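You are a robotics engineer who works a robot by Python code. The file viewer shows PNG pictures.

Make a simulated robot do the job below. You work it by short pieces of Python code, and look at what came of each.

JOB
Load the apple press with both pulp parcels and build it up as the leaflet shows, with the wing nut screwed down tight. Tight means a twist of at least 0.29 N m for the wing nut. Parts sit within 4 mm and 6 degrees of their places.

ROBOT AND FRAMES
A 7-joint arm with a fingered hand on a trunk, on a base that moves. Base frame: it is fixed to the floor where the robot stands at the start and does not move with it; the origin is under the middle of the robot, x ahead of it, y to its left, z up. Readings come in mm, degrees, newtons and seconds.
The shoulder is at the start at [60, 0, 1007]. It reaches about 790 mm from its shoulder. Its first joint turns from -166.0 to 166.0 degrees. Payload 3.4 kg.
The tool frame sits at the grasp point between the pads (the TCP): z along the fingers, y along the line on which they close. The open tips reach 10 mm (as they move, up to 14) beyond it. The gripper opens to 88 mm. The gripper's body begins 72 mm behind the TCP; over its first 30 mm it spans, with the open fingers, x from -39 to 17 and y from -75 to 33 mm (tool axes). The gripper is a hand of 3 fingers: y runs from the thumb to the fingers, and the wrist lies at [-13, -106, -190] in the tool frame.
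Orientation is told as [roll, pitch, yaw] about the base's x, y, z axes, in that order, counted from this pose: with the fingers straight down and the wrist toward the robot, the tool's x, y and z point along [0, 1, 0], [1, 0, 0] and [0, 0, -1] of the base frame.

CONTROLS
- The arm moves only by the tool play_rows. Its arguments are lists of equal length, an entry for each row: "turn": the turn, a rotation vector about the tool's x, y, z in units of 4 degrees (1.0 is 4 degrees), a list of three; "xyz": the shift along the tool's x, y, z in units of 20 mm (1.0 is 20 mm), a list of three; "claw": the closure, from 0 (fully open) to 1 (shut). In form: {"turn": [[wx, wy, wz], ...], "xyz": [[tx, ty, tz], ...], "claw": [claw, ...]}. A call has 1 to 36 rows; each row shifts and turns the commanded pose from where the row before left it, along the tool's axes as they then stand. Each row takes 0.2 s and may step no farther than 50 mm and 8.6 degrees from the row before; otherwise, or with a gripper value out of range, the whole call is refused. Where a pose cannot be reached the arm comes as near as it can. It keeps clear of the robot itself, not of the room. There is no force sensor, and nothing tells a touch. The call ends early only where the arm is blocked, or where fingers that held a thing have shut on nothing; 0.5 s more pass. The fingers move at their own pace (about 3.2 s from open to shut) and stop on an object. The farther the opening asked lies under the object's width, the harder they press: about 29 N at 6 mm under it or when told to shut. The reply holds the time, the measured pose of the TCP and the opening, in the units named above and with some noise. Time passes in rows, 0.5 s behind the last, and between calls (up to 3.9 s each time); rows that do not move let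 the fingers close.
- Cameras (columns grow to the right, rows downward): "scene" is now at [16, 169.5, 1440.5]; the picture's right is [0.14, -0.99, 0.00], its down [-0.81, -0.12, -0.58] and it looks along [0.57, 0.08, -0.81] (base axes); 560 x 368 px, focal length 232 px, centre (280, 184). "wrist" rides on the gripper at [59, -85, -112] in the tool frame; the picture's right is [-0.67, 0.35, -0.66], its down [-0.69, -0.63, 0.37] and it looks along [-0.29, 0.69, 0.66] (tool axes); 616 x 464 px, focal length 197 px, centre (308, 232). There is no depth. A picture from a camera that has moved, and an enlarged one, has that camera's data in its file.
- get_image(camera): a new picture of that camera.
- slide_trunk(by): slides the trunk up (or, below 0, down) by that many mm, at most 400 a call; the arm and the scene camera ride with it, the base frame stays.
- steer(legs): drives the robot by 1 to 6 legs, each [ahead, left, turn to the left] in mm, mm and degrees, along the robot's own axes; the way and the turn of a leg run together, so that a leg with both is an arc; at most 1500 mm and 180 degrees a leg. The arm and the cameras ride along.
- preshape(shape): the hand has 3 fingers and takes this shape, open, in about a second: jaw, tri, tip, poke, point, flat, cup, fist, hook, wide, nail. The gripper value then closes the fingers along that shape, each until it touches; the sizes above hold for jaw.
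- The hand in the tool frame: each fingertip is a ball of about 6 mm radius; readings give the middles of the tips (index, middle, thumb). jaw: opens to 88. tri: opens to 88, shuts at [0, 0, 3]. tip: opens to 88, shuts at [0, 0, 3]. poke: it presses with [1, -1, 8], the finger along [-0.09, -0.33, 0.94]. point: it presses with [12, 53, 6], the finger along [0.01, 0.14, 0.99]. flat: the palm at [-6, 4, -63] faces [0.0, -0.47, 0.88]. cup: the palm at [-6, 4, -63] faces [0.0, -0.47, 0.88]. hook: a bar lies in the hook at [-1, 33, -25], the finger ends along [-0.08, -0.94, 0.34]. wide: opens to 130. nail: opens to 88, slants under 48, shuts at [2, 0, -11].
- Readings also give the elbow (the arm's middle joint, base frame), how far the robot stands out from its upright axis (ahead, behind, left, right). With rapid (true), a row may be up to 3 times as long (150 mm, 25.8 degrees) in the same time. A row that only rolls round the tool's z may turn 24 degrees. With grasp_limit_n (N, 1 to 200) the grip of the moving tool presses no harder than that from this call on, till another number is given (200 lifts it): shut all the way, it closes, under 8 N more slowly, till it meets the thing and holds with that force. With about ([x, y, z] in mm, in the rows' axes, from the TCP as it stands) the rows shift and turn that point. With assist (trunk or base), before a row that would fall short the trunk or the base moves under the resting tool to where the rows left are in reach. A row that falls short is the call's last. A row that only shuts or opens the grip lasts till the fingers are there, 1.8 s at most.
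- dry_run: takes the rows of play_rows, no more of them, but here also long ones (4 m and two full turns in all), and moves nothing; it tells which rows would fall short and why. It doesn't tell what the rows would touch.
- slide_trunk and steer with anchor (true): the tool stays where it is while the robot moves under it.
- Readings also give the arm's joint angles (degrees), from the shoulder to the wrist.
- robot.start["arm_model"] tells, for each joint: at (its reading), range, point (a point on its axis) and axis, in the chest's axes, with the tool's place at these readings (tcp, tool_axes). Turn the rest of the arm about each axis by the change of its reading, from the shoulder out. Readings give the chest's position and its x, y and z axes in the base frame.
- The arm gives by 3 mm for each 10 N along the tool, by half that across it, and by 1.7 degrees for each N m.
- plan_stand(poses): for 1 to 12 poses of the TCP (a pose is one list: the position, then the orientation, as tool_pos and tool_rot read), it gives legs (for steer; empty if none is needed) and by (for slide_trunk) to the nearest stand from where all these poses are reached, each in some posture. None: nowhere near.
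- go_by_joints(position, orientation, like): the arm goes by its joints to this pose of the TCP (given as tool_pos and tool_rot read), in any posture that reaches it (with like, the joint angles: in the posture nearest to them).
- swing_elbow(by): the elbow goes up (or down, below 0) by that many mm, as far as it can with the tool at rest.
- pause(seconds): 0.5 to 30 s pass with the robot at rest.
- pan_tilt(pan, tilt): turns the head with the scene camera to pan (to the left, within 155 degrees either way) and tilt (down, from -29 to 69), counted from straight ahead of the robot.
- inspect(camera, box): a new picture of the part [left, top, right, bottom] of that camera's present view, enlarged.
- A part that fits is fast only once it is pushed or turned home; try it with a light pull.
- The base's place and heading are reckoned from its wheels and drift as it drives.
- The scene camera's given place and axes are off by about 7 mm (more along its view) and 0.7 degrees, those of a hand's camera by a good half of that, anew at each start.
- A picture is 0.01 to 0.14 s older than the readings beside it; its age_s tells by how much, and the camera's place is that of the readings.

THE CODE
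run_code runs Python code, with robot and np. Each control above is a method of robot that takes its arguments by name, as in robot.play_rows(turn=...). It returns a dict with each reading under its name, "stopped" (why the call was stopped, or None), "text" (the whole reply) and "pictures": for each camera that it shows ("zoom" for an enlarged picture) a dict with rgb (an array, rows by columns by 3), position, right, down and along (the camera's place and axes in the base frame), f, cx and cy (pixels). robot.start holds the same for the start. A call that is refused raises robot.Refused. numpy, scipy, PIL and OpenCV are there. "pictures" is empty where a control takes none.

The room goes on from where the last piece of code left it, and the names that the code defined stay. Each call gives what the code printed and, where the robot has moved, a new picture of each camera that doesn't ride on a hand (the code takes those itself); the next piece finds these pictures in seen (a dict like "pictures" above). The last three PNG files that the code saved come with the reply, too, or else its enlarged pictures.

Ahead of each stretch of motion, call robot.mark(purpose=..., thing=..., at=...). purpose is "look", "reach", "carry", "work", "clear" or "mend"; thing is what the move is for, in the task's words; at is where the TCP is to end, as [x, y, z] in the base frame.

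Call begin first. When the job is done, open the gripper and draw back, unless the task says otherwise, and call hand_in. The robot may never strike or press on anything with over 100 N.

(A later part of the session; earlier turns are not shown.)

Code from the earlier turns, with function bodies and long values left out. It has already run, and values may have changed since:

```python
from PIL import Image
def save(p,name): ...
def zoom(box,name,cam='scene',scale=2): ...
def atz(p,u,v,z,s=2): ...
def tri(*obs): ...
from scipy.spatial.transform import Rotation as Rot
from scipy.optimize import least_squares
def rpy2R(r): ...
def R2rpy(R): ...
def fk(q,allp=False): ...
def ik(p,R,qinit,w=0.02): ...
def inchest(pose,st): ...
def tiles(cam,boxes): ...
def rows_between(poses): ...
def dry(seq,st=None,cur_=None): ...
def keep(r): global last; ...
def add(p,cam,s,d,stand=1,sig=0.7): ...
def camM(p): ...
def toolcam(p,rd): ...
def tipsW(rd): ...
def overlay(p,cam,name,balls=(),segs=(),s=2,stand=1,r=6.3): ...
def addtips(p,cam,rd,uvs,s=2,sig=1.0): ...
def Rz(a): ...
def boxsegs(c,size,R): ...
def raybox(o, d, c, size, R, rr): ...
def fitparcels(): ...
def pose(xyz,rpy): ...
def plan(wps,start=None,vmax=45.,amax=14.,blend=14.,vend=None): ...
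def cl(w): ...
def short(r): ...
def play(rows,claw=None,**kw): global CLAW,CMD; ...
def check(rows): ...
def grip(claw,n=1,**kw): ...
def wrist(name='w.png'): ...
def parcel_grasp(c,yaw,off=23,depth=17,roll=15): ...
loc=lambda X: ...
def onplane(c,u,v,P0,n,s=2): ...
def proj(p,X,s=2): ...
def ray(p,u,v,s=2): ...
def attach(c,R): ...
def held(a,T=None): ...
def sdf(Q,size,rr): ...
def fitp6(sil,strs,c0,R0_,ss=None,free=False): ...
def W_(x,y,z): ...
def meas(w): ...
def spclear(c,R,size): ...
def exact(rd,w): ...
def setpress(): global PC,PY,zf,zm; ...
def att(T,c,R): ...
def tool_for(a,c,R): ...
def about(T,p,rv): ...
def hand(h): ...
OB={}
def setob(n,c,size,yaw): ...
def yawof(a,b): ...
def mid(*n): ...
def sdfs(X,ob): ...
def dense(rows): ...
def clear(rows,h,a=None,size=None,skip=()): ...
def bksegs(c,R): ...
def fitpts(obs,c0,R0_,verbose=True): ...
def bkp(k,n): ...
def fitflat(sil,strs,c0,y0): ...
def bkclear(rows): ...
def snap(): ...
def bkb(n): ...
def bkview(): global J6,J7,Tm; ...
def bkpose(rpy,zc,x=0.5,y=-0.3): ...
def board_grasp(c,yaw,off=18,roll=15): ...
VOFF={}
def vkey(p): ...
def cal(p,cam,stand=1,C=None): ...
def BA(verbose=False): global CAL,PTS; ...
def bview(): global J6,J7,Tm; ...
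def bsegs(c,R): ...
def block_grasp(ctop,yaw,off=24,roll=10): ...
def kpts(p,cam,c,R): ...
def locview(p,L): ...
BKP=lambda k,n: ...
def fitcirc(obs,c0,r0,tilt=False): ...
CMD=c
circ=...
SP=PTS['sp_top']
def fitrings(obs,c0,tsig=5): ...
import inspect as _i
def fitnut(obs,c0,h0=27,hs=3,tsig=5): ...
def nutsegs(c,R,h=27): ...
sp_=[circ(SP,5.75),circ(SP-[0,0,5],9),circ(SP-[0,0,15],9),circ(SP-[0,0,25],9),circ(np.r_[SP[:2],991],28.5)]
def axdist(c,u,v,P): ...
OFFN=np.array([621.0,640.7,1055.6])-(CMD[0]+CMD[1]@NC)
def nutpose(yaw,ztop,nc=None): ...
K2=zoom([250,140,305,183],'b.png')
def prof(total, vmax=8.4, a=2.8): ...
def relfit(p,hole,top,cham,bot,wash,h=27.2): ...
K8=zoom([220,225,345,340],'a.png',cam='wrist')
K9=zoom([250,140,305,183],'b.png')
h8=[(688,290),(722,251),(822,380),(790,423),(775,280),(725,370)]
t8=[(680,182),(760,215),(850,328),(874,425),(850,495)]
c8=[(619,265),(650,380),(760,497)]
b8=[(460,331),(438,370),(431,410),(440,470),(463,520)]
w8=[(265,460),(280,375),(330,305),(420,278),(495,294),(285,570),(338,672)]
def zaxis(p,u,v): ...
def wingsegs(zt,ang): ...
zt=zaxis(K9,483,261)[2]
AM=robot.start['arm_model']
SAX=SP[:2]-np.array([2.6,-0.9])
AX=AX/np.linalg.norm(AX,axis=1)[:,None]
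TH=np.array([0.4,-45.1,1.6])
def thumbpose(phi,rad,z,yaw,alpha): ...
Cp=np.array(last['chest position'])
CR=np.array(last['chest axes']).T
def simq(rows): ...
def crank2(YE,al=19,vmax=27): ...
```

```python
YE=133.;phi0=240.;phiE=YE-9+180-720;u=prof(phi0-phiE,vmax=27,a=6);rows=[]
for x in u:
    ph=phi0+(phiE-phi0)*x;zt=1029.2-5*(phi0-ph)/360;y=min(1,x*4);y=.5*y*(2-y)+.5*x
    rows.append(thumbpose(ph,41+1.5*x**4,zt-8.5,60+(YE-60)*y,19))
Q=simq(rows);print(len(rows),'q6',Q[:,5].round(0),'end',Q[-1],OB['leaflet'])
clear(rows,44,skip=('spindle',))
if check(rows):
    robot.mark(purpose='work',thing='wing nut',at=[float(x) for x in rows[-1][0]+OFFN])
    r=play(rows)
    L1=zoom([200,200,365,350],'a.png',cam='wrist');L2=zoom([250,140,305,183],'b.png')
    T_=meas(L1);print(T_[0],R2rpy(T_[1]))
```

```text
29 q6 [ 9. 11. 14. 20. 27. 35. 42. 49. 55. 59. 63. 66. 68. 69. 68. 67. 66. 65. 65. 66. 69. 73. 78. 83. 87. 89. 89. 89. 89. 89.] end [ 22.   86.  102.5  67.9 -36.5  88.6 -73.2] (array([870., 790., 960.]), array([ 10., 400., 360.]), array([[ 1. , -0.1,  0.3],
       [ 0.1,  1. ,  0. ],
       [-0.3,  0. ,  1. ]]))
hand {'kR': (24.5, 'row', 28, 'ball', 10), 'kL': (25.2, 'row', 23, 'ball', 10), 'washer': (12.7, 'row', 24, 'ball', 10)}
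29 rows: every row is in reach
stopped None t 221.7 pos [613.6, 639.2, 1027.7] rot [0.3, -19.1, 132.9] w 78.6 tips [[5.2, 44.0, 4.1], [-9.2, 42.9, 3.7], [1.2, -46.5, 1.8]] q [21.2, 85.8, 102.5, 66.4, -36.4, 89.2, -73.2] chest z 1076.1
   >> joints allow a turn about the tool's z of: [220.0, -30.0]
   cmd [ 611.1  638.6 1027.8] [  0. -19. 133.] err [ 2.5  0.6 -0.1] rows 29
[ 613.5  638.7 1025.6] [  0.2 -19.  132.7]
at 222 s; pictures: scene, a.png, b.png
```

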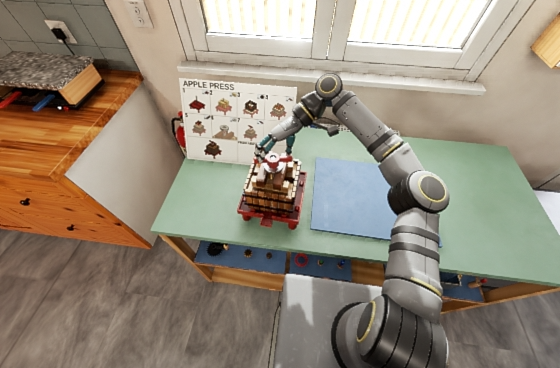

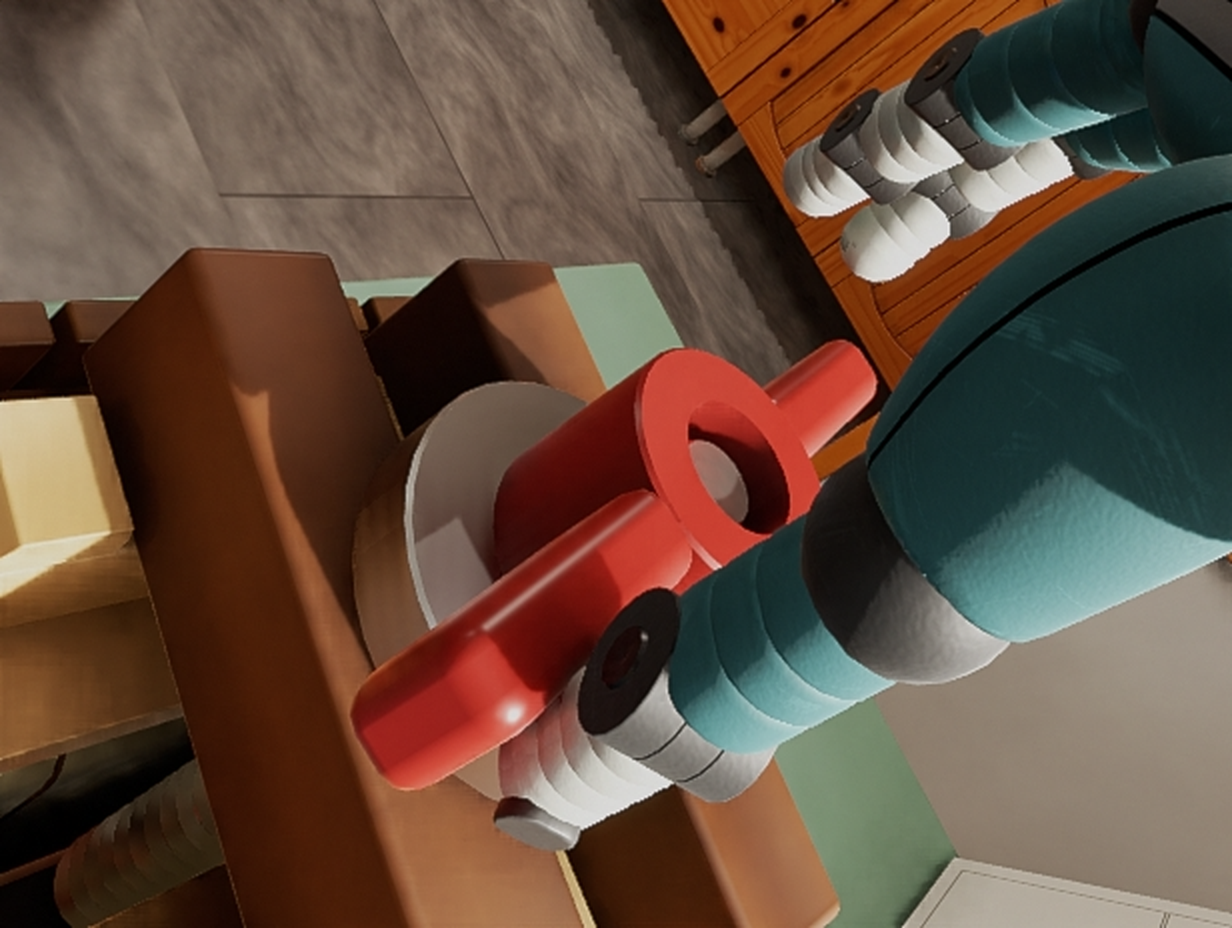

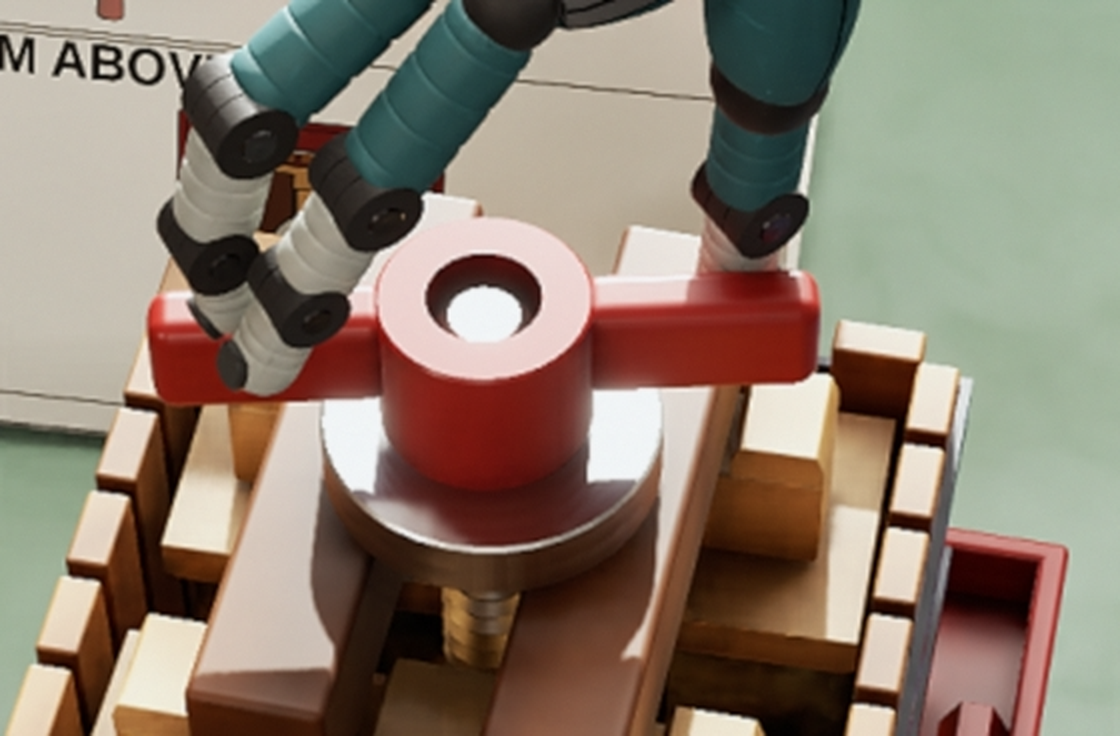

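```python
xl=relfit(L1,[(688,430),(714,401),(791,500),(765,535),(760,425),(720,497)],[(683,349),(745,373),(805,450)],[(635,410),(655,485),(715,566)],[(520,457),(498,488),(493,520),(500,572)],[(409,510),(420,450),(460,398),(520,381),(585,402),(420,590),(433,627)])
zt=zaxis(L2,484,298);print(zt);zt=zt[2]
VOFF[vkey(L1)]=np.r_[SP[:2]-xl[:2],0];print(VOFF[vkey(L1)])
rdL=exact(last,L1);rdL['tool_pos']=rdL['tool_pos']+VOFF[vkey(L1)];tp=tipsW(rdL);d=tp-np.r_[SP[:2],zt];print(tp,'r',np.hypot(d[:,0],d[:,1]),'phi',np.degrees(np.arctan2(d[:,1],d[:,0])))
def wingsegs(zt,ang):
    R=Rz(ang);c=np.r_[SP[:2],zt]
    return [[c+R@[sx*a,b,dz] for a,b in [(18,-5),(54.5,-5),(54.5,5),(18,5)]] for sx in (1,-1) for dz in (-1.5,-17)]
overlay(L2,'s','b.png',segs=nutsegs(np.r_[SP[:2],zt],np.eye(3),27.7)+wingsegs(zt,107)+sp_[-1:],balls=tp)
overlay(L1,'w','a.png',segs=nutsegs(np.r_[SP[:2],zt],np.eye(3),27.7)+wingsegs(zt,107)+sp_[-1:],balls=tp)
```

```text
nut [ 617.3  642.4 1019.2] washer z 989.2 gap top-washer 29.97 [-0.4 -0.4] rms 1.51
[ 618.3  642.  1019.4]
[ 1.1 -0.5  0. ]
[[ 581.7  666.2 1036.1]
 [ 593.   675.1 1036.1]
 [ 643.2  605.5 1008.8]] r [44.  41.8 44. ] phi [146.5 127.3 -55.7]
at 222 s; pictures: b.png, a.png
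```

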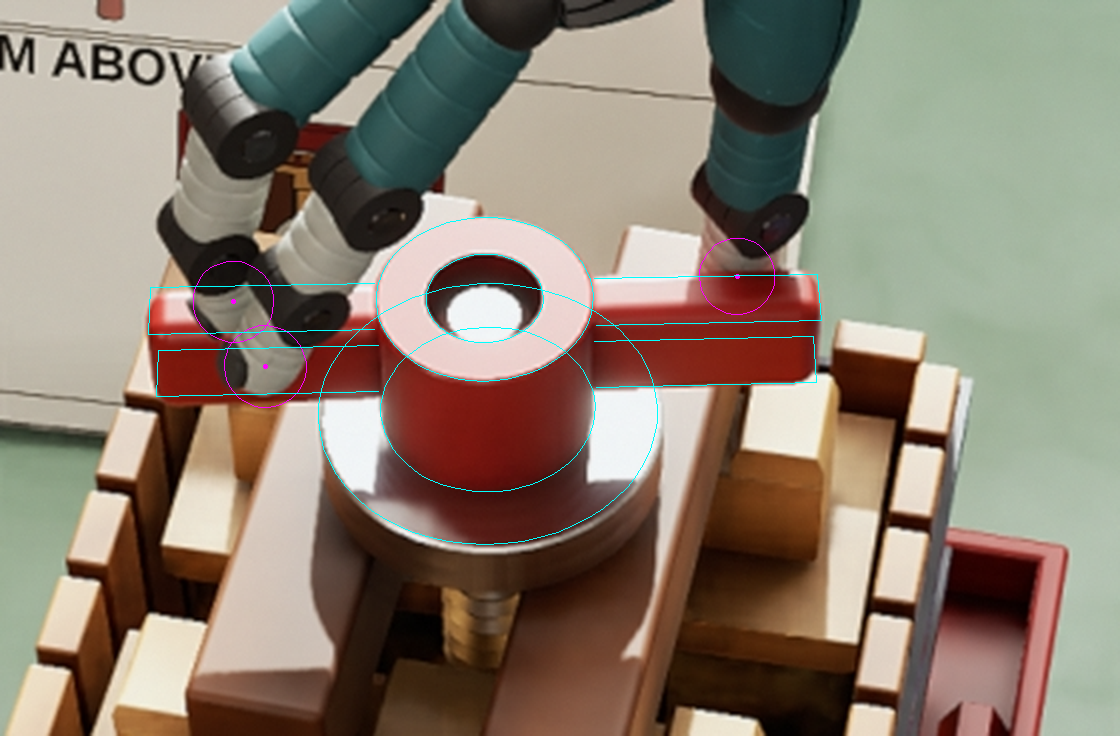

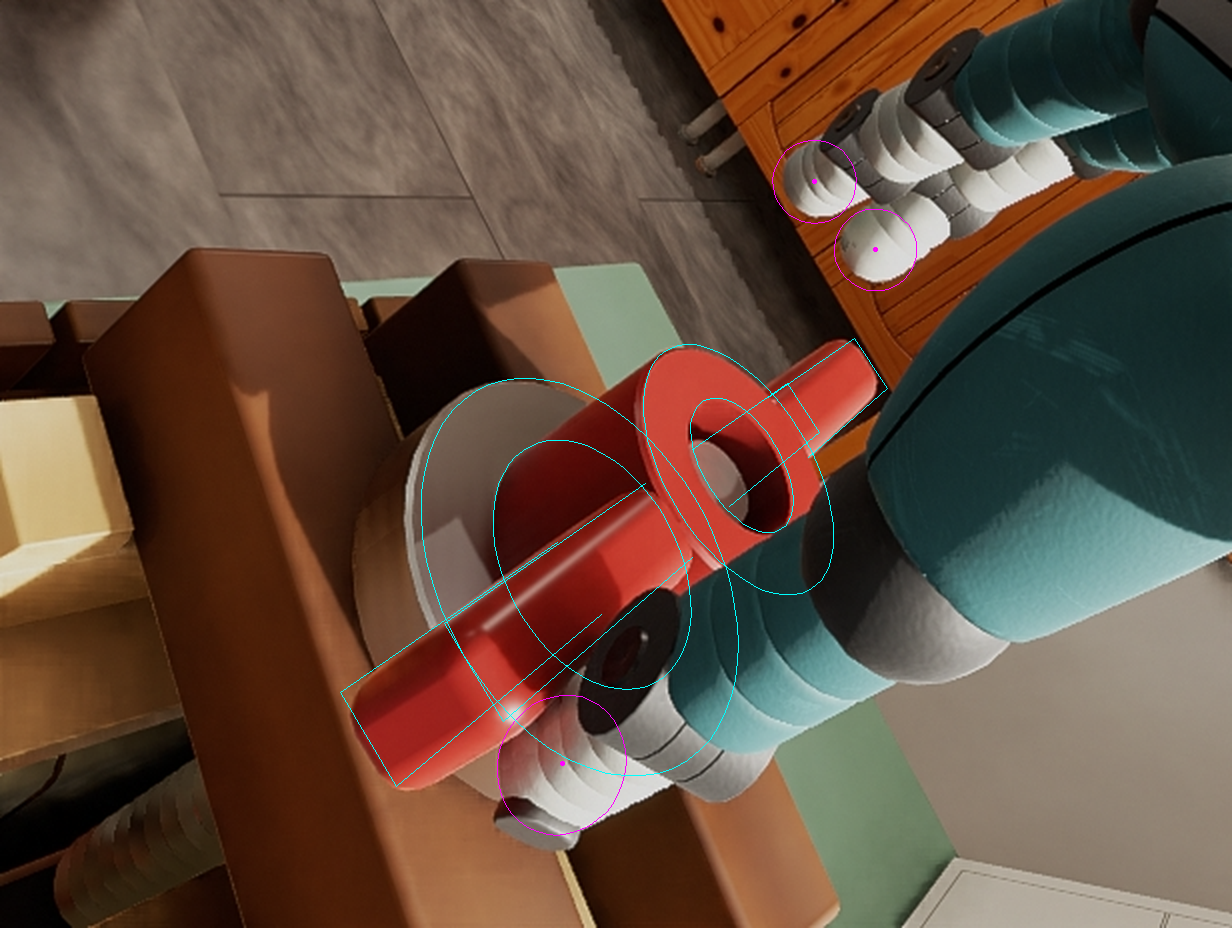

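```python
CC=np.array([-4.2,-1.0,2.8])
SAX=SP[:2]-np.array([3.0,-0.6])
def couple(yaw,z=1010.5,dx=0.,al=0.):
    R0=rpy2R([0,0,yaw]);T=(np.r_[SAX,z]-R0@CC+dx*R0[:,0],R0)
    return about(T,T[0]+R0@TH,-al*R0[:,0]) if al else T
rows=[couple(133.3,dx=1.2,al=16),couple(133.7,dx=1.4,al=10),couple(134,dx=1.5,al=4),couple(134,dx=1.3,al=.5)]
rows+=[couple(134-37*x,1010.5-.5*x,dx=max(0,1-6*x)) for x in prof(37,vmax=7,a=2.5)]
print(CMD[0],[np.round(T[0]+T[1]@TH,1) for T in [CMD]+rows[:5]])
if check(rows):
    robot.mark(purpose='work',thing='wing nut',at=[float(x) for x in rows[-1][0]+OFFN])
    r=play(rows,cl(70))
    M1=zoom([200,200,365,350],'a.png',cam='wrist');M2=zoom([250,140,305,183],'b.png')
    T_=meas(M1);print(T_[0],np.round(R2rpy(T_[1]),2).tolist())
```

```text
[ 611.1  638.6 1027.8] [array([ 639.5,  607.5, 1011.6]), array([ 641.4,  606.4, 1011.7]), array([ 641.5,  606.4, 1011.7]), array([ 641.6,  606.5, 1011.7]), array([ 641.8,  606.7, 1011.7]), array([ 641.2,  606.3, 1011.7])]
12 rows: every row is in reach
stopped None t 224.9 pos [613.4, 642.1, 1011.7] rot [0.2, 0.2, 97.2] w 72.3 tips [[5.6, 40.5, 3.2], [-9.2, 40.8, 3.8], [-0.2, -41.3, 3.4]] q [32.8, 70.6, 95.7, 92.7, -51.7, 62.5, -31.8] chest z 1078.1
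   >> joints allow a turn about the tool's z of: [190.0, -70.0]
   cmd [ 611.1  643.  1012.8] [ 0.  0. 97.] err [ 2.3 -0.9 -1.1] rows 12
[ 614.   643.3 1012.3] [0.23, 0.41, 97.19]
at 225 s; pictures: scene, a.png, b.png
```

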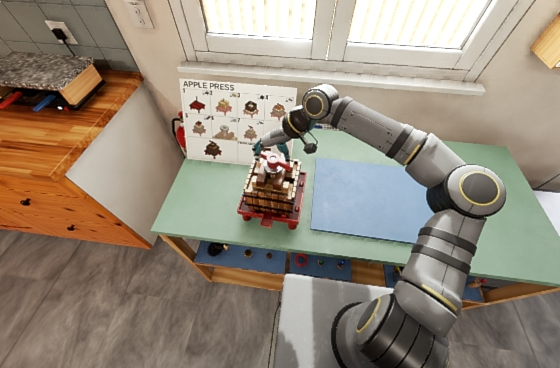

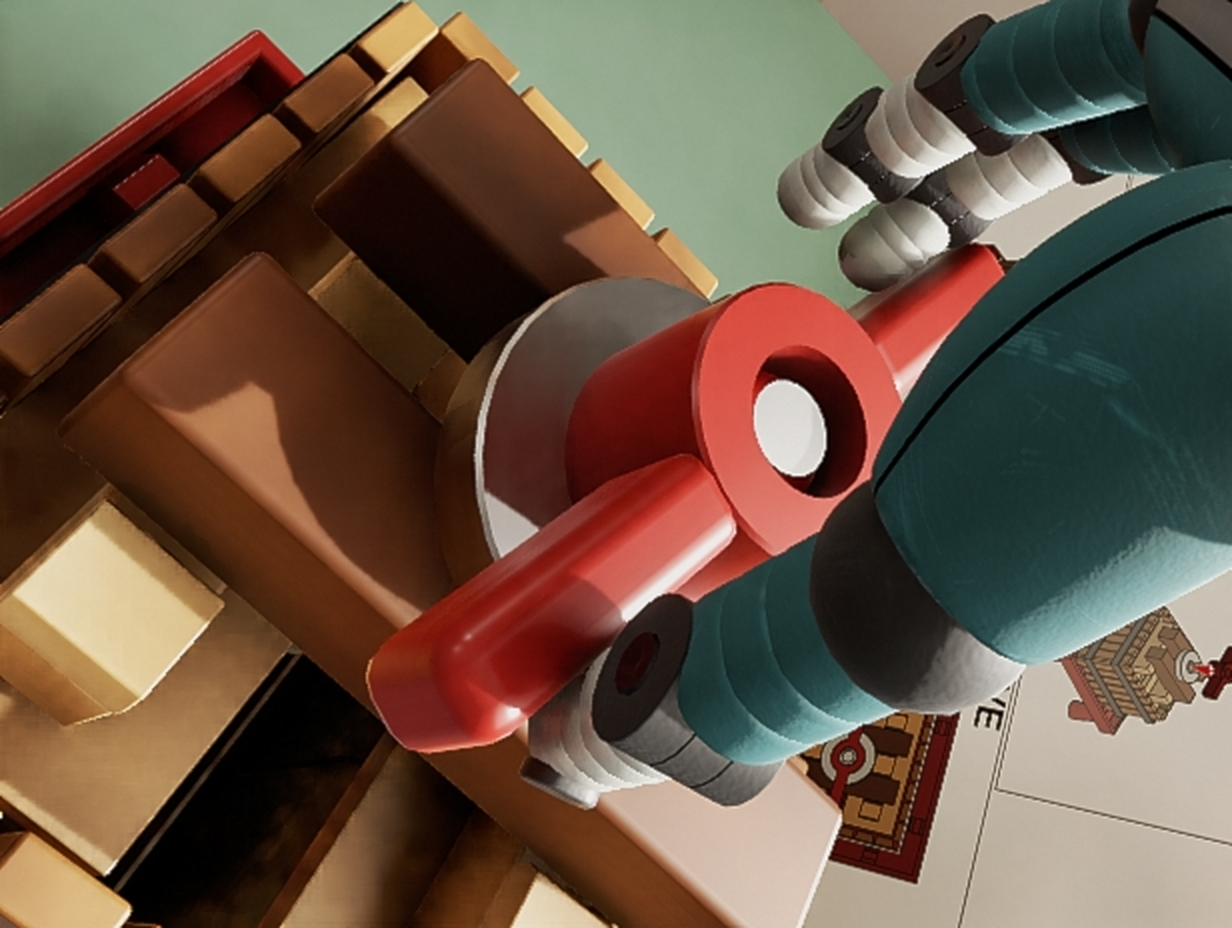

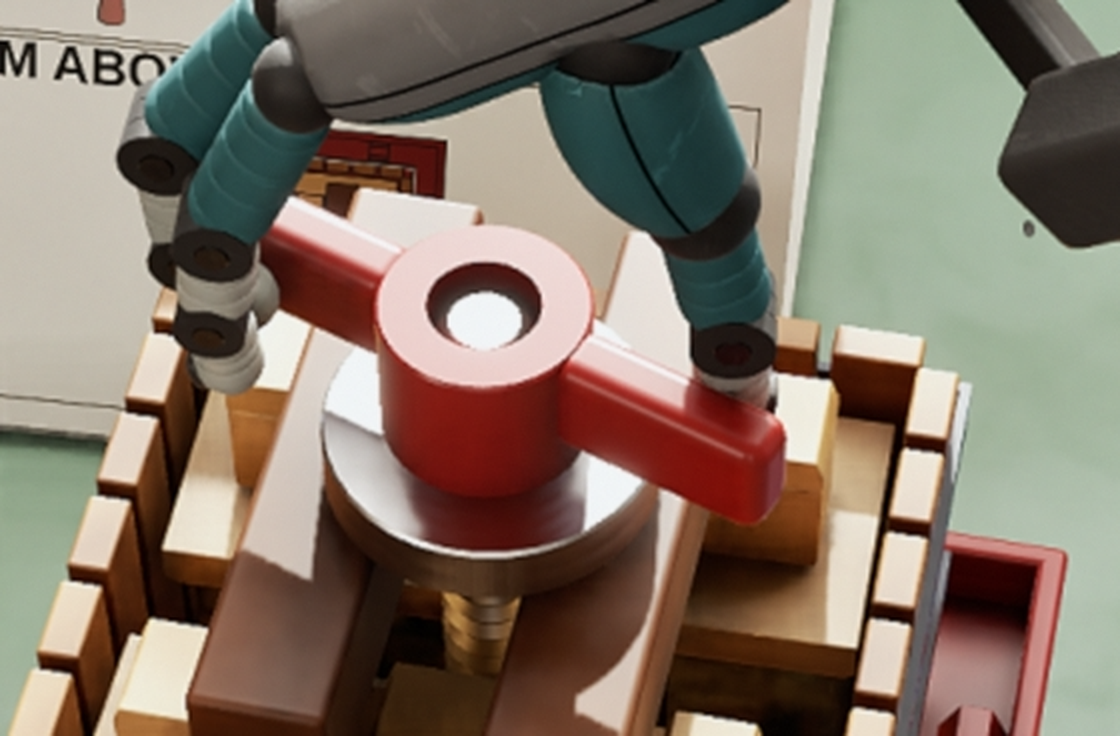

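```python
import cv2
def redm(p):
    a=p['rgb'].astype(float)+1;return (a[...,0]-a[...,1])/(a[...,0]+a[...,1])-2.0*np.maximum(a[...,1]-a[...,2],0)/(a[...,0]+a[...,1])
def gauge(p,verbose=True):
    VOFF.pop(vkey(p),None);c=cal(p,'w');T=meas(p);a=p['rgb'].astype(int)
    # spindle top: the pale disc inside the nut's hole
    u0=proj(c,SP,1);m=((a.min(2)>95)&(a.max(2)-a.min(2)<45)).astype(np.uint8);n,lab,st,cen=cv2.connectedComponentsWithStats(m)
    k=min([i for i in range(1,n) if 500<st[i,4]<3000],key=lambda i:np.linalg.norm(cen[i]-u0));A=onplane(c,*(cen[k]+.5),SP,np.array([0,0,1.]),1)
    # outer edge of the near wing
    R_=redm(p);ang=[]
    for u in range(205,246,4):
        col=R_[:,u];v0=int(345-(u-205)*.55);v=v0
        while v>200 and col[v]>.30: v-=1
        if v==v0: continue
        vv=v+.5+(.30-col[v])/(col[v+1]-col[v]);o,d=ray(c,u+.5,vv,1)
        def g(t):
            w=Rz(t[0])@[-1,0,0.];s=Rz(t[0])@[0,1.,0];P=np.r_[A[:2],1018.5-15]+2.5*s;nn=np.cross(d,w);nn/=np.linalg.norm(nn);nn*=np.sign(nn@s);return [(o-P)@nn-3]
        ang.append(least_squares(g,[R2rpy(T[1])[2]-24]).x[0])
    yaw=R2rpy(T[1])[2];At=T[1].T@(A-T[0]);w=np.median(ang)
    if verbose: print('yaw %.2f lag %.2f | wing %.2f hand-wing %.2f (sd %.2f n %d) | axis in tool %s | tips %s | read yaw %s'%(yaw,yaw-R2rpy(CMD[1])[2],w,yaw-w,np.std(ang),len(ang),At.round(1),last['fingertips'],last['tool_rot']))
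    return yaw,w,At
g0=gauge(M1)
for i in range(3): gauge(robot.inspect(camera='wrist',box=[200,200,365,350])['pictures']['zoom'])
Image.fromarray(((redm(M1)>.3)*255).astype(np.uint8)).save('a.png')
```

```text
yaw 97.19 lag 0.19 | wing 73.83 hand-wing 23.36 (sd 2.75 n 11) | axis in tool [-4.3  0.5 -2.9] | tips [[5.6, 40.5, 3.2], [-9.2, 40.8, 3.8], [-0.2, -41.3, 3.4]] | read yaw [0.2, 0.2, 97.2]
yaw 97.19 lag 0.19 | wing 73.98 hand-wing 23.21 (sd 2.93 n 11) | axis in tool [-4.3  0.4 -2.9] | tips [[5.6, 40.5, 3.2], [-9.2, 40.8, 3.8], [-0.2, -41.3, 3.4]] | read yaw [0.2, 0.2, 97.2]
yaw 97.19 lag 0.19 | wing 73.87 hand-wing 23.32 (sd 2.74 n 11) | axis in tool [-4.3  0.5 -2.9] | tips [[5.6, 40.5, 3.2], [-9.2, 40.8, 3.8], [-0.2, -41.3, 3.4]] | read yaw [0.2, 0.2, 97.2]
yaw 97.19 lag 0.19 | wing 73.99 hand-wing 23.20 (sd 2.92 n 11) | axis in tool [-4.3  0.5 -2.9] | tips [[5.6, 40.5, 3.2], [-9.2, 40.8, 3.8], [-0.2, -41.3, 3.4]] | read yaw [0.2, 0.2, 97.2]
at 225 s; pictures: a.png
```

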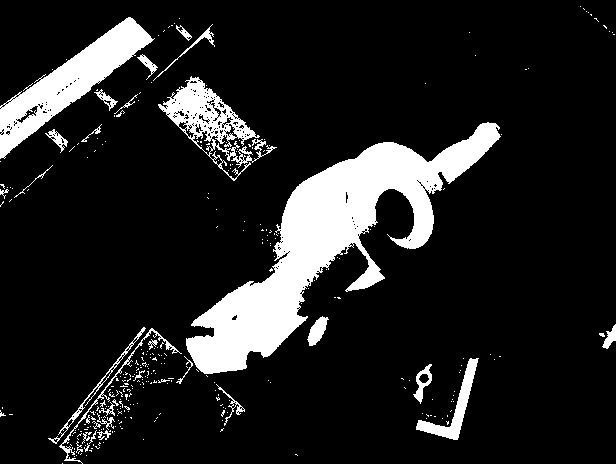

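```python
src=_i.getsource(gauge).replace("""v=v0
        while v>200 and col[v]>.30: v-=1
        if v==v0: continue""","""v=v0-50
        while v<v0+40 and not (col[v+1:v+6]>.30).all(): v+=1
        if v>=v0+40 or col[v]>.30: continue""")
exec(src);g0=gauge(M1);base=g0[0]-g0[1]
YAW=97.
def turnby(d,dx=0.,vmax=7):
    global YAW
    n=max(1,int(np.ceil(abs(d)/vmax)));rows=[couple(YAW-d*k/n,1010-(97-YAW+d*k/n)*5/360,dx=dx) for k in range(1,n+1)]
    r=play(rows);YAW-=d
    p=zoom([200,200,365,350],'a.png',cam='wrist');return p,gauge(p)
robot.mark(purpose='work',thing='wing nut',at=[float(x) for x in couple(40)[0]+OFFN])
for k in range(5):
    M3,g=turnby(13)
    if base-(g[0]-g[1])>1.2: break
M4=zoom([250,140,305,183],'b.png')
```

```text
yaw 97.19 lag 0.19 | wing 73.81 hand-wing 23.38 (sd 0.18 n 11) | axis in tool [-4.3  0.5 -2.9] | tips [[5.6, 40.5, 3.2], [-9.2, 40.8, 3.8], [-0.2, -41.3, 3.4]] | read yaw [0.2, 0.2, 97.2]
stopped None t 225.9 pos [614.1, 643.7, 1011.9] rot [-0.1, 0.2, 83.8] w 70.0 tips [[4.9, 40.6, 3.3], [-9.5, 39.5, 4.6], [0.0, -42.8, 2.3]] q [36.5, 64.1, 93.4, 99.6, -54.5, 53.1, -16.1] chest z 1078.1
   >> joints allow a turn about the tool's z of: [170.0, -80.0]
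   cmd [ 611.3  643.9 1012.6] [ 0.  0. 84.] err [ 2.8 -0.2 -0.7] rows 2
yaw 83.95 lag -0.05 | wing 57.46 hand-wing 26.49 (sd 0.55 n 9) | axis in tool [-4.1 -0.1 -3.9] | tips [[4.9, 40.6, 3.3], [-9.5, 39.5, 4.6], [0.0, -42.8, 2.3]] | read yaw [-0.1, 0.2, 83.8]
stopped None t 227.0 pos [614.7, 644.0, 1011.2] rot [-0.1, 0.0, 71.2] w 69.1 tips [[4.7, 39.5, 3.7], [-9.7, 41.2, 3.2], [-1.5, -42.5, 2.3]] q [38.6, 56.9, 91.4, 104.7, -58.3, 46.1, 1.3] chest z 1077.7
   >> joints allow a turn about the tool's z of: [160.0, -100.0]
   cmd [ 611.7  644.8 1012.4] [ 0.  0. 71.] err [ 3.  -0.8 -1.2] rows 2
yaw 71.19 lag 0.19 | wing 48.43 hand-wing 22.76 (sd 0.22 n 11) | axis in tool [-4.  -0.7 -4.7] | tips [[4.7, 39.5, 3.7], [-9.7, 41.2, 3.2], [-1.5, -42.5, 2.3]] | read yaw [-0.1, 0.0, 71.2]
stopped None t 228.0 pos [614.6, 644.8, 1012.2] rot [0.0, 0.0, 58.1] w 70.8 tips [[4.7, 39.5, 3.7], [-9.7, 41.2, 3.2], [-0.1, -40.9, 2.9]] q [38.7, 46.8, 88.0, 108.4, -60.7, 40.5, 19.7] chest z 1077.7
   >> joints allow a turn about the tool's z of: [150.0, -110.0]
   cmd [ 612.3  645.6 1012.3] [ 0.  0. 58.] err [ 2.3 -0.8 -0.1] rows 2
yaw 58.04 lag 0.04 | wing 28.84 hand-wing 29.20 (sd 1.96 n 11) | axis in tool [  2.9 -21.9  -4.6] | tips [[4.7, 39.5, 3.7], [-9.7, 41.2, 3.2], [-0.1, -40.9, 2.9]] | read yaw [0.0, 0.0, 58.1]
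stopped stopped in row 1: the held thing left the tool; the commanded pose is now the measured one t 228.8 pos [615.3, 646.1, 1012.4] rot [-0.1, 0.0, 52.7] w 67.7 tips [[4.7, 39.5, 3.7], [-9.7, 41.2, 3.2], [-0.1, -42.2, 2.1]] q [38.0, 42.5, 86.2, 109.3, -61.5, 38.9, 27.3] chest z 1077.7
   >> joints allow a turn about the tool's z of: [140.0, -120.0]
   >> stopped in row 1: the held thing left the tool; the commanded pose is now the measured one
   cmd [ 613.1  646.2 1012.1] [ 0.  0. 45.] err [ 2.2 -0.1  0.3] rows 2
Traceback (most recent call last):
  File "code120", line 15, in <module>
    M3,g=turnby(13)
         ~~~~~~^^^^
  File "code120", line 11, in turnby
    r=play(rows);YAW-=d
  File "code19", line 45, in play
    if r['stopped']: raise RuntimeError(r['stopped'])
                     ^^^^^^^^^^^^^^^^^^^^^^^^^^^^^^^^
RuntimeError: stopped in row 1: the held thing left the tool; the commanded pose is now the measured one
at 229 s; pictures: scene, a.png
```

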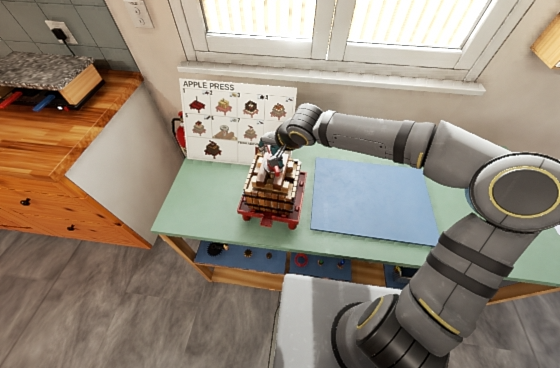

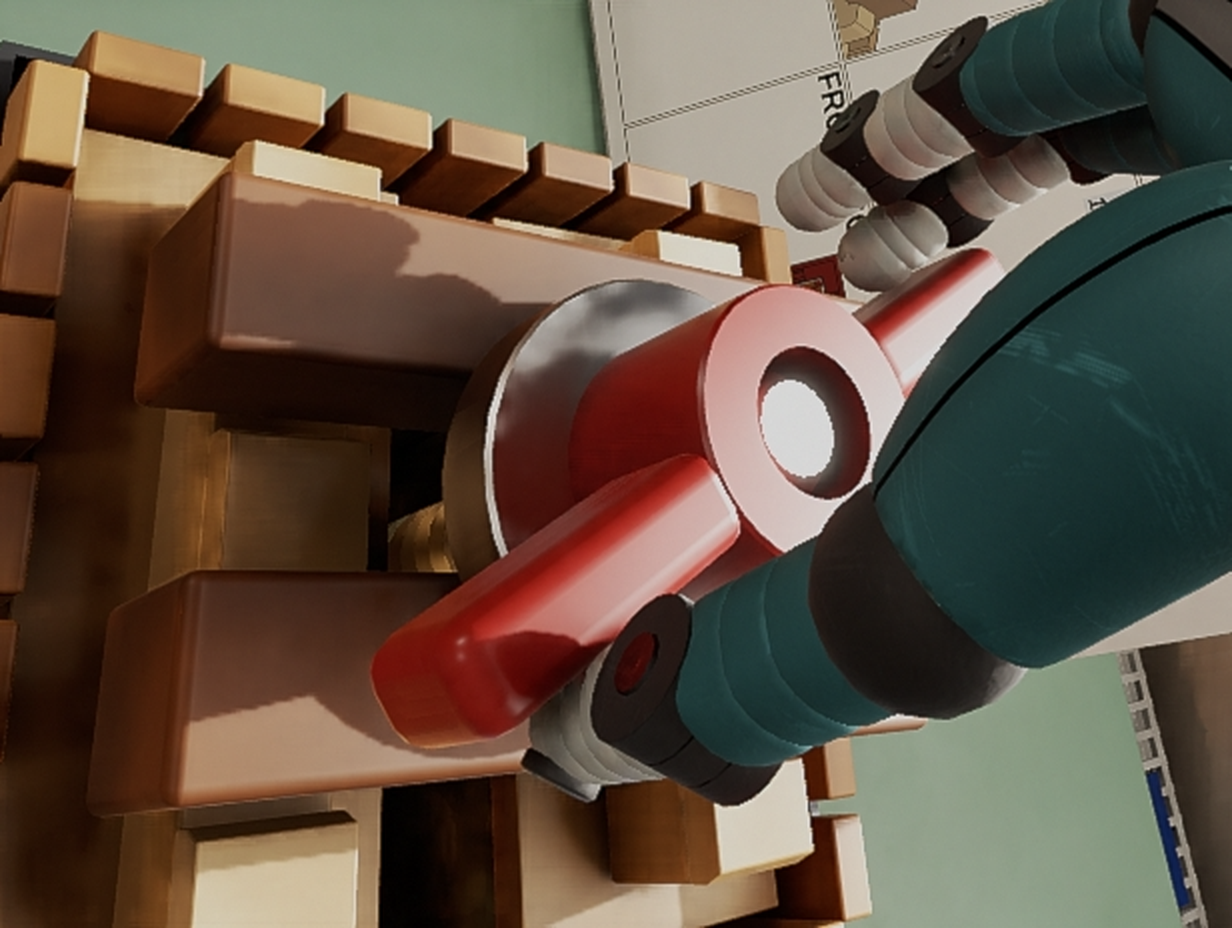

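```python
src=src.replace("m=((a.min(2)>95)&(a.max(2)-a.min(2)<45)).astype(np.uint8)","b0=np.median(a.min(2)[208:220,392:402]);m=((a.min(2)>.72*b0)&(a.max(2)-a.min(2)<45)).astype(np.uint8);m=cv2.morphologyEx(m,cv2.MORPH_OPEN,np.ones((5,5),np.uint8))")
exec(src)
gauge(M3)
M5=zoom([200,200,365,350],'a.png',cam='wrist');M6=zoom([250,140,305,183],'b.png')
T_=meas(M5);print(T_[0],np.round(R2rpy(T_[1]),2).tolist());g=gauge(M5);print(couple(52.7,1009.4)[0])
```

```text
yaw 58.04 lag 13.04 | wing 29.03 hand-wing 29.00 (sd 1.89 n 11) | axis in tool [  2.7 -21.5  -4.6] | tips [[4.7, 39.5, 3.7], [-9.7, 41.2, 3.2], [-0.1, -42.2, 2.1]] | read yaw [-0.1, 0.0, 52.7]
[ 614.9  645.7 1011.1] [-0.03, 0.05, 52.64]
yaw 52.64 lag 7.64 | wing 27.45 hand-wing 25.18 (sd 1.53 n 11) | axis in tool [  2.4 -19.9  -4.1] | tips [[4.7, 39.5, 3.7], [-9.7, 41.2, 3.2], [-0.1, -42.2, 2.1]] | read yaw [-0.1, 0.0, 52.7]
[ 612.6  645.8 1012.2]
at 229 s; pictures: a.png, b.png
```

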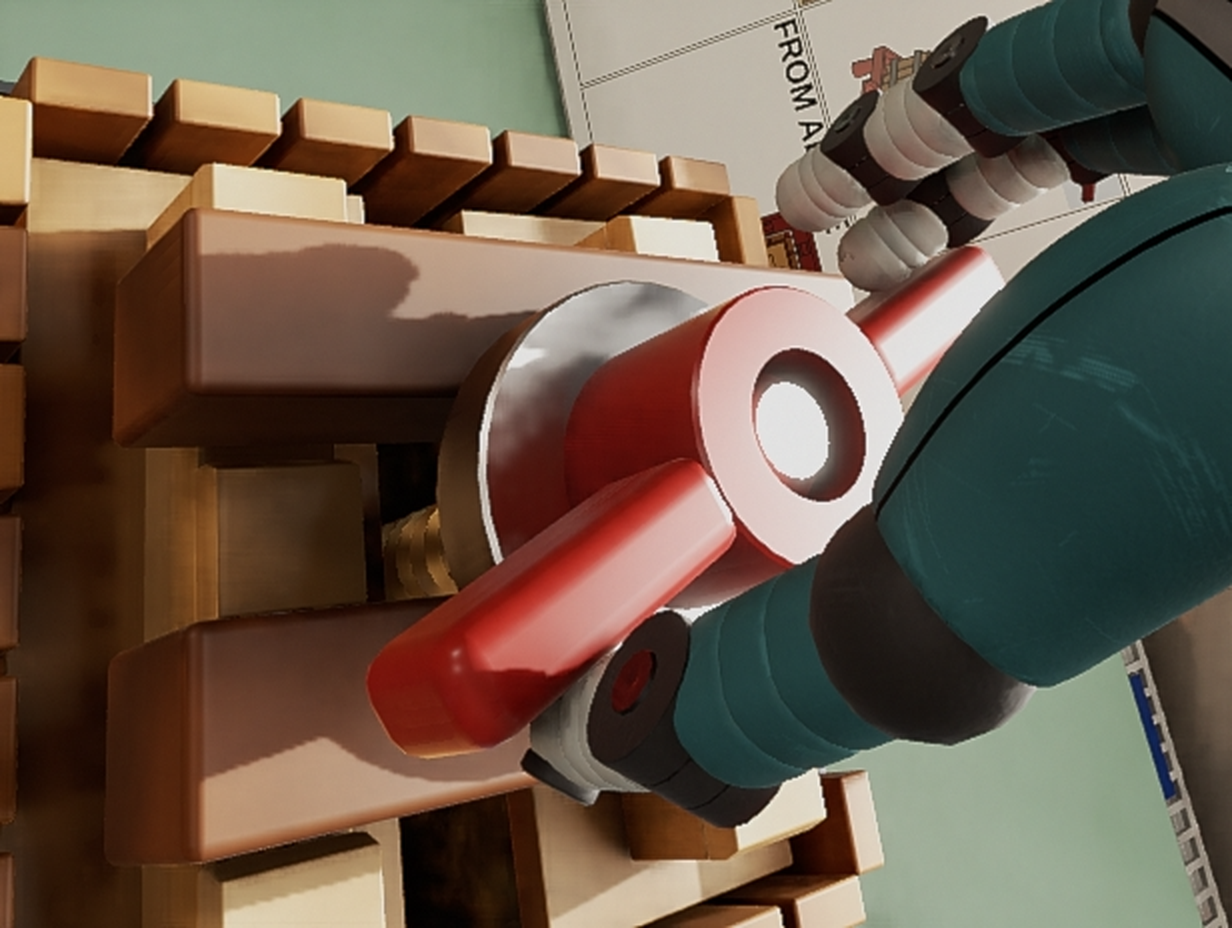

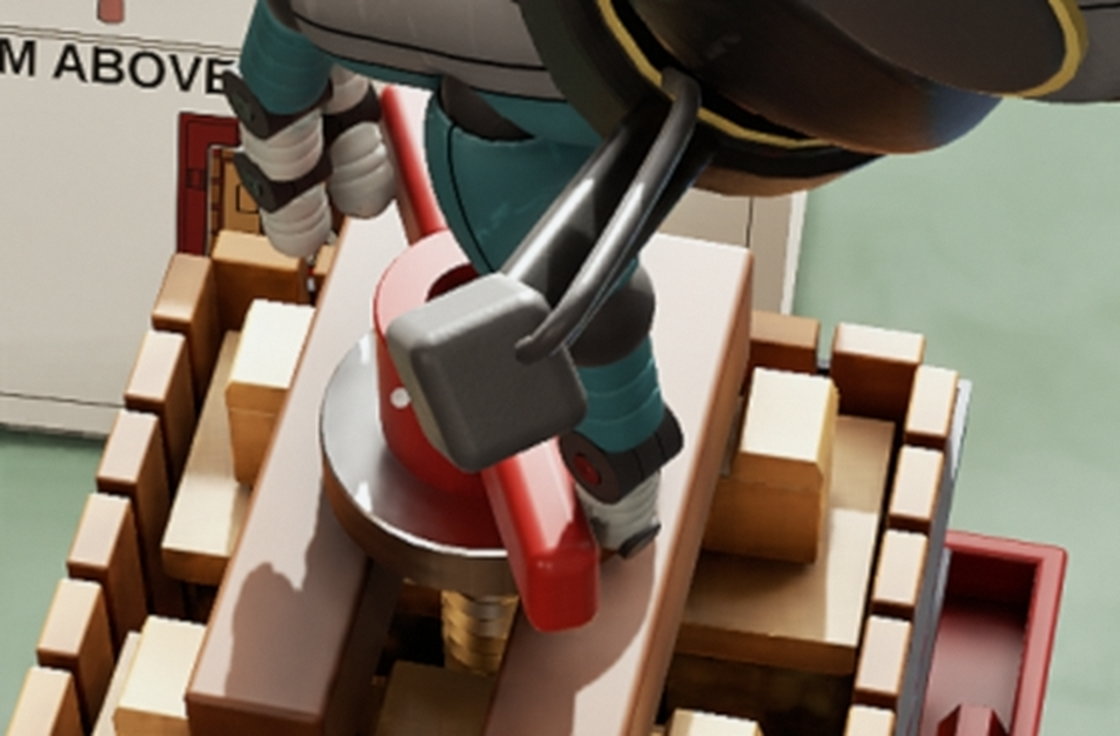

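```python
from scipy.ndimage import map_coordinates,gaussian_filter
def gradm(p,s=1.0):
    a=p['rgb'].astype(float);return np.sqrt(sum(gaussian_filter(a[...,k],s,order=o)**2 for k in range(3) for o in ((0,1),(1,0))))
def findaxis(p,c,zt=1018.3):
    G=np.sqrt(gradm(p));P=np.array(circ(SP,5.75)+circ(np.r_[SP[:2],zt],9.3));best=(0,0,0)
    def sc(x,y):
        uv=proj(c,P+[x,y,0],1)-.5;return map_coordinates(G,[uv[:,1],uv[:,0]],order=1).mean()
    for st,rg in ((.5,6),(.1,.6)):
        best=max((sc(best[1]+x,best[2]+y),best[1]+x,best[2]+y) for x in np.arange(-rg,rg+.01,st) for y in np.arange(-rg,rg+.01,st))
    return SP+[best[1],best[2],0]
def gauge(p,verbose=True):
    VOFF.pop(vkey(p),None);c=cal(p,'w');T=meas(p);A=findaxis(p,c);R_=redm(p);ang=[];yaw=R2rpy(T[1])[2]
    for u in range(205,246,4):
        col=R_[:,u];v0=int(345-(u-205)*.55);v=v0-50
        while v<v0+40 and not (col[v+1:v+6]>.30).all(): v+=1
        if v>=v0+40 or col[v]>.30: continue
        vv=v+.5+(.30-col[v])/(col[v+1]-col[v]);o,d=ray(c,u+.5,vv,1)
        def g(t):
            w=Rz(t[0])@[-1,0,0.];s=Rz(t[0])@[0,1.,0];P=np.r_[A[:2],1018.5-15]+2.5*s;nn=np.cross(d,w);nn/=np.linalg.norm(nn);nn*=np.sign(nn@s);return [(o-P)@nn-3]
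        ang.append(least_squares(g,[yaw-24]).x[0])
    At=T[1].T@(A-T[0]);w=np.median(ang)
    if verbose: print('yaw %.2f lag %.2f | wing %.2f hand-wing %.2f (sd %.2f n %d) | axis in tool %s | tips %s | read yaw %s'%(yaw,yaw-R2rpy(CMD[1])[2],w,yaw-w,np.std(ang),len(ang),At.round(1),last['fingertips'],last['tool_rot']))
    return yaw,w,At
YAW=52.67;CMD=couple(YAW,1009.4)
for p in (M1,M3,M5): gauge(p)
```

```text
yaw 97.19 lag 44.52 | wing 73.42 hand-wing 23.77 (sd 0.19 n 11) | axis in tool [-4.8  0.9 -3. ] | tips [[4.7, 39.5, 3.7], [-9.7, 41.2, 3.2], [-0.1, -42.2, 2.1]] | read yaw [-0.1, 0.0, 52.7]
yaw 58.04 lag 5.37 | wing 34.43 hand-wing 23.60 (sd 0.62 n 11) | axis in tool [-4.5  0.1 -4.6] | tips [[4.7, 39.5, 3.7], [-9.7, 41.2, 3.2], [-0.1, -42.2, 2.1]] | read yaw [-0.1, 0.0, 52.7]
yaw 52.64 lag -0.03 | wing 30.78 hand-wing 21.85 (sd 0.61 n 11) | axis in tool [-4.2 -0.3 -4.1] | tips [[4.7, 39.5, 3.7], [-9.7, 41.2, 3.2], [-0.1, -42.2, 2.1]] | read yaw [-0.1, 0.0, 52.7]
at 229 s; pictures: none, as the robot has not moved
```

```python
def turnby(d,dx=0.,vmax=3.6):
    global YAW,CMD
    n=max(1,int(np.ceil(abs(d)/vmax)));rows=[couple(YAW-d*k/n,1010-(97-YAW+d*k/n)*5/360,dx=dx) for k in range(1,n+1)]
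    try:
        r=play(rows);YAW-=d;stop=False
    except RuntimeError as e: stop=True
    p=zoom([200,200,365,350],'a.png',cam='wrist')
    if stop:
        YAW=(R2rpy(meas(p)[1])[2]+last['tool_rot'][2])/2;CMD=couple(YAW,1010-(97-YAW)*5/360,dx=dx)
    return p,gauge(p)
robot.mark(purpose='work',thing='wing nut',at=[float(x) for x in couple(30)[0]+OFFN])
M7,g=turnby(7)
M8=zoom([250,140,305,183],'b.png')
```

```text
stopped None t 229.8 pos [616.1, 645.6, 1011.7] rot [0.0, 0.1, 46.1] w 69.7 tips [[4.7, 39.5, 3.7], [-9.7, 41.2, 3.2], [-0.8, -41.1, 2.2]] q [36.3, 37.4, 83.5, 110.1, -62.2, 37.7, 36.5] chest z 1077.7
   >> joints allow a turn about the tool's z of: [130.0, -120.0]
   cmd [ 613.1  646.1 1012.1] [ 0.   0.  45.7] err [ 3.  -0.5 -0.4] rows 2
yaw 46.06 lag 0.39 | wing 24.25 hand-wing 21.81 (sd 0.30 n 11) | axis in tool [-4.4 -0.1 -3.8] | tips [[4.7, 39.5, 3.7], [-9.7, 41.2, 3.2], [-0.8, -41.1, 2.2]] | read yaw [0.0, 0.1, 46.1]
at 230 s; pictures: scene, a.png, b.png
```

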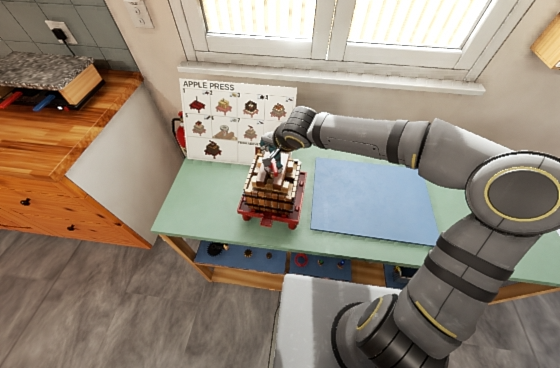

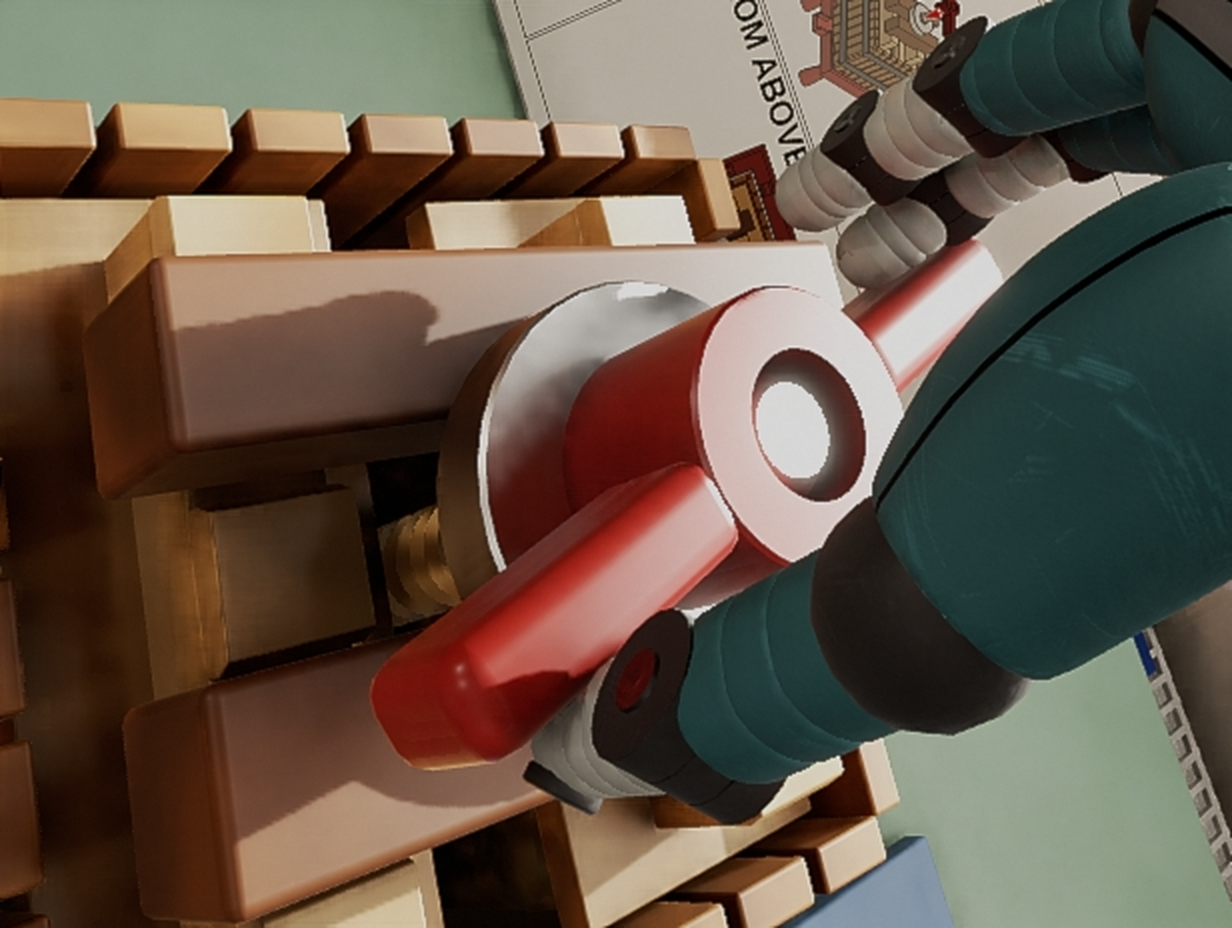

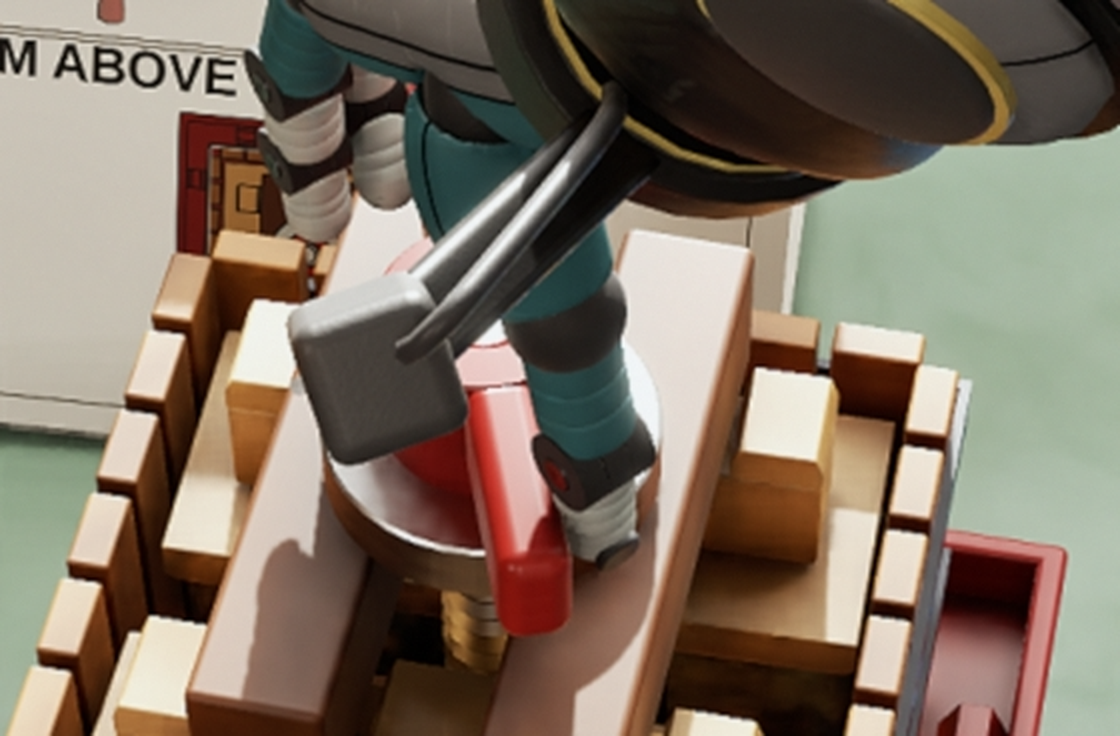

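```python
M9,g=turnby(7)
M10=zoom([250,140,305,183],'b.png')
```

```text
stopped None t 230.8 pos [616.3, 645.9, 1011.5] rot [-0.1, 0.3, 39.3] w 68.3 tips [[4.7, 39.5, 3.7], [-9.7, 41.2, 3.2], [-0.8, -41.1, 2.2]] q [33.8, 32.7, 80.5, 110.5, -62.7, 37.6, 45.7] chest z 1077.7
   >> joints allow a turn about the tool's z of: [130.0, -130.0]
   cmd [ 613.5  646.4 1012. ] [ 0.   0.  38.7] err [ 2.8 -0.5 -0.5] rows 2
yaw 39.26 lag 0.59 | wing 17.98 hand-wing 21.29 (sd 0.28 n 11) | axis in tool [-4.9  0.4 -3.6] | tips [[4.7, 39.5, 3.7], [-9.7, 41.2, 3.2], [-0.8, -41.1, 2.2]] | read yaw [-0.1, 0.3, 39.3]
at 231 s; pictures: scene, a.png, b.png
```

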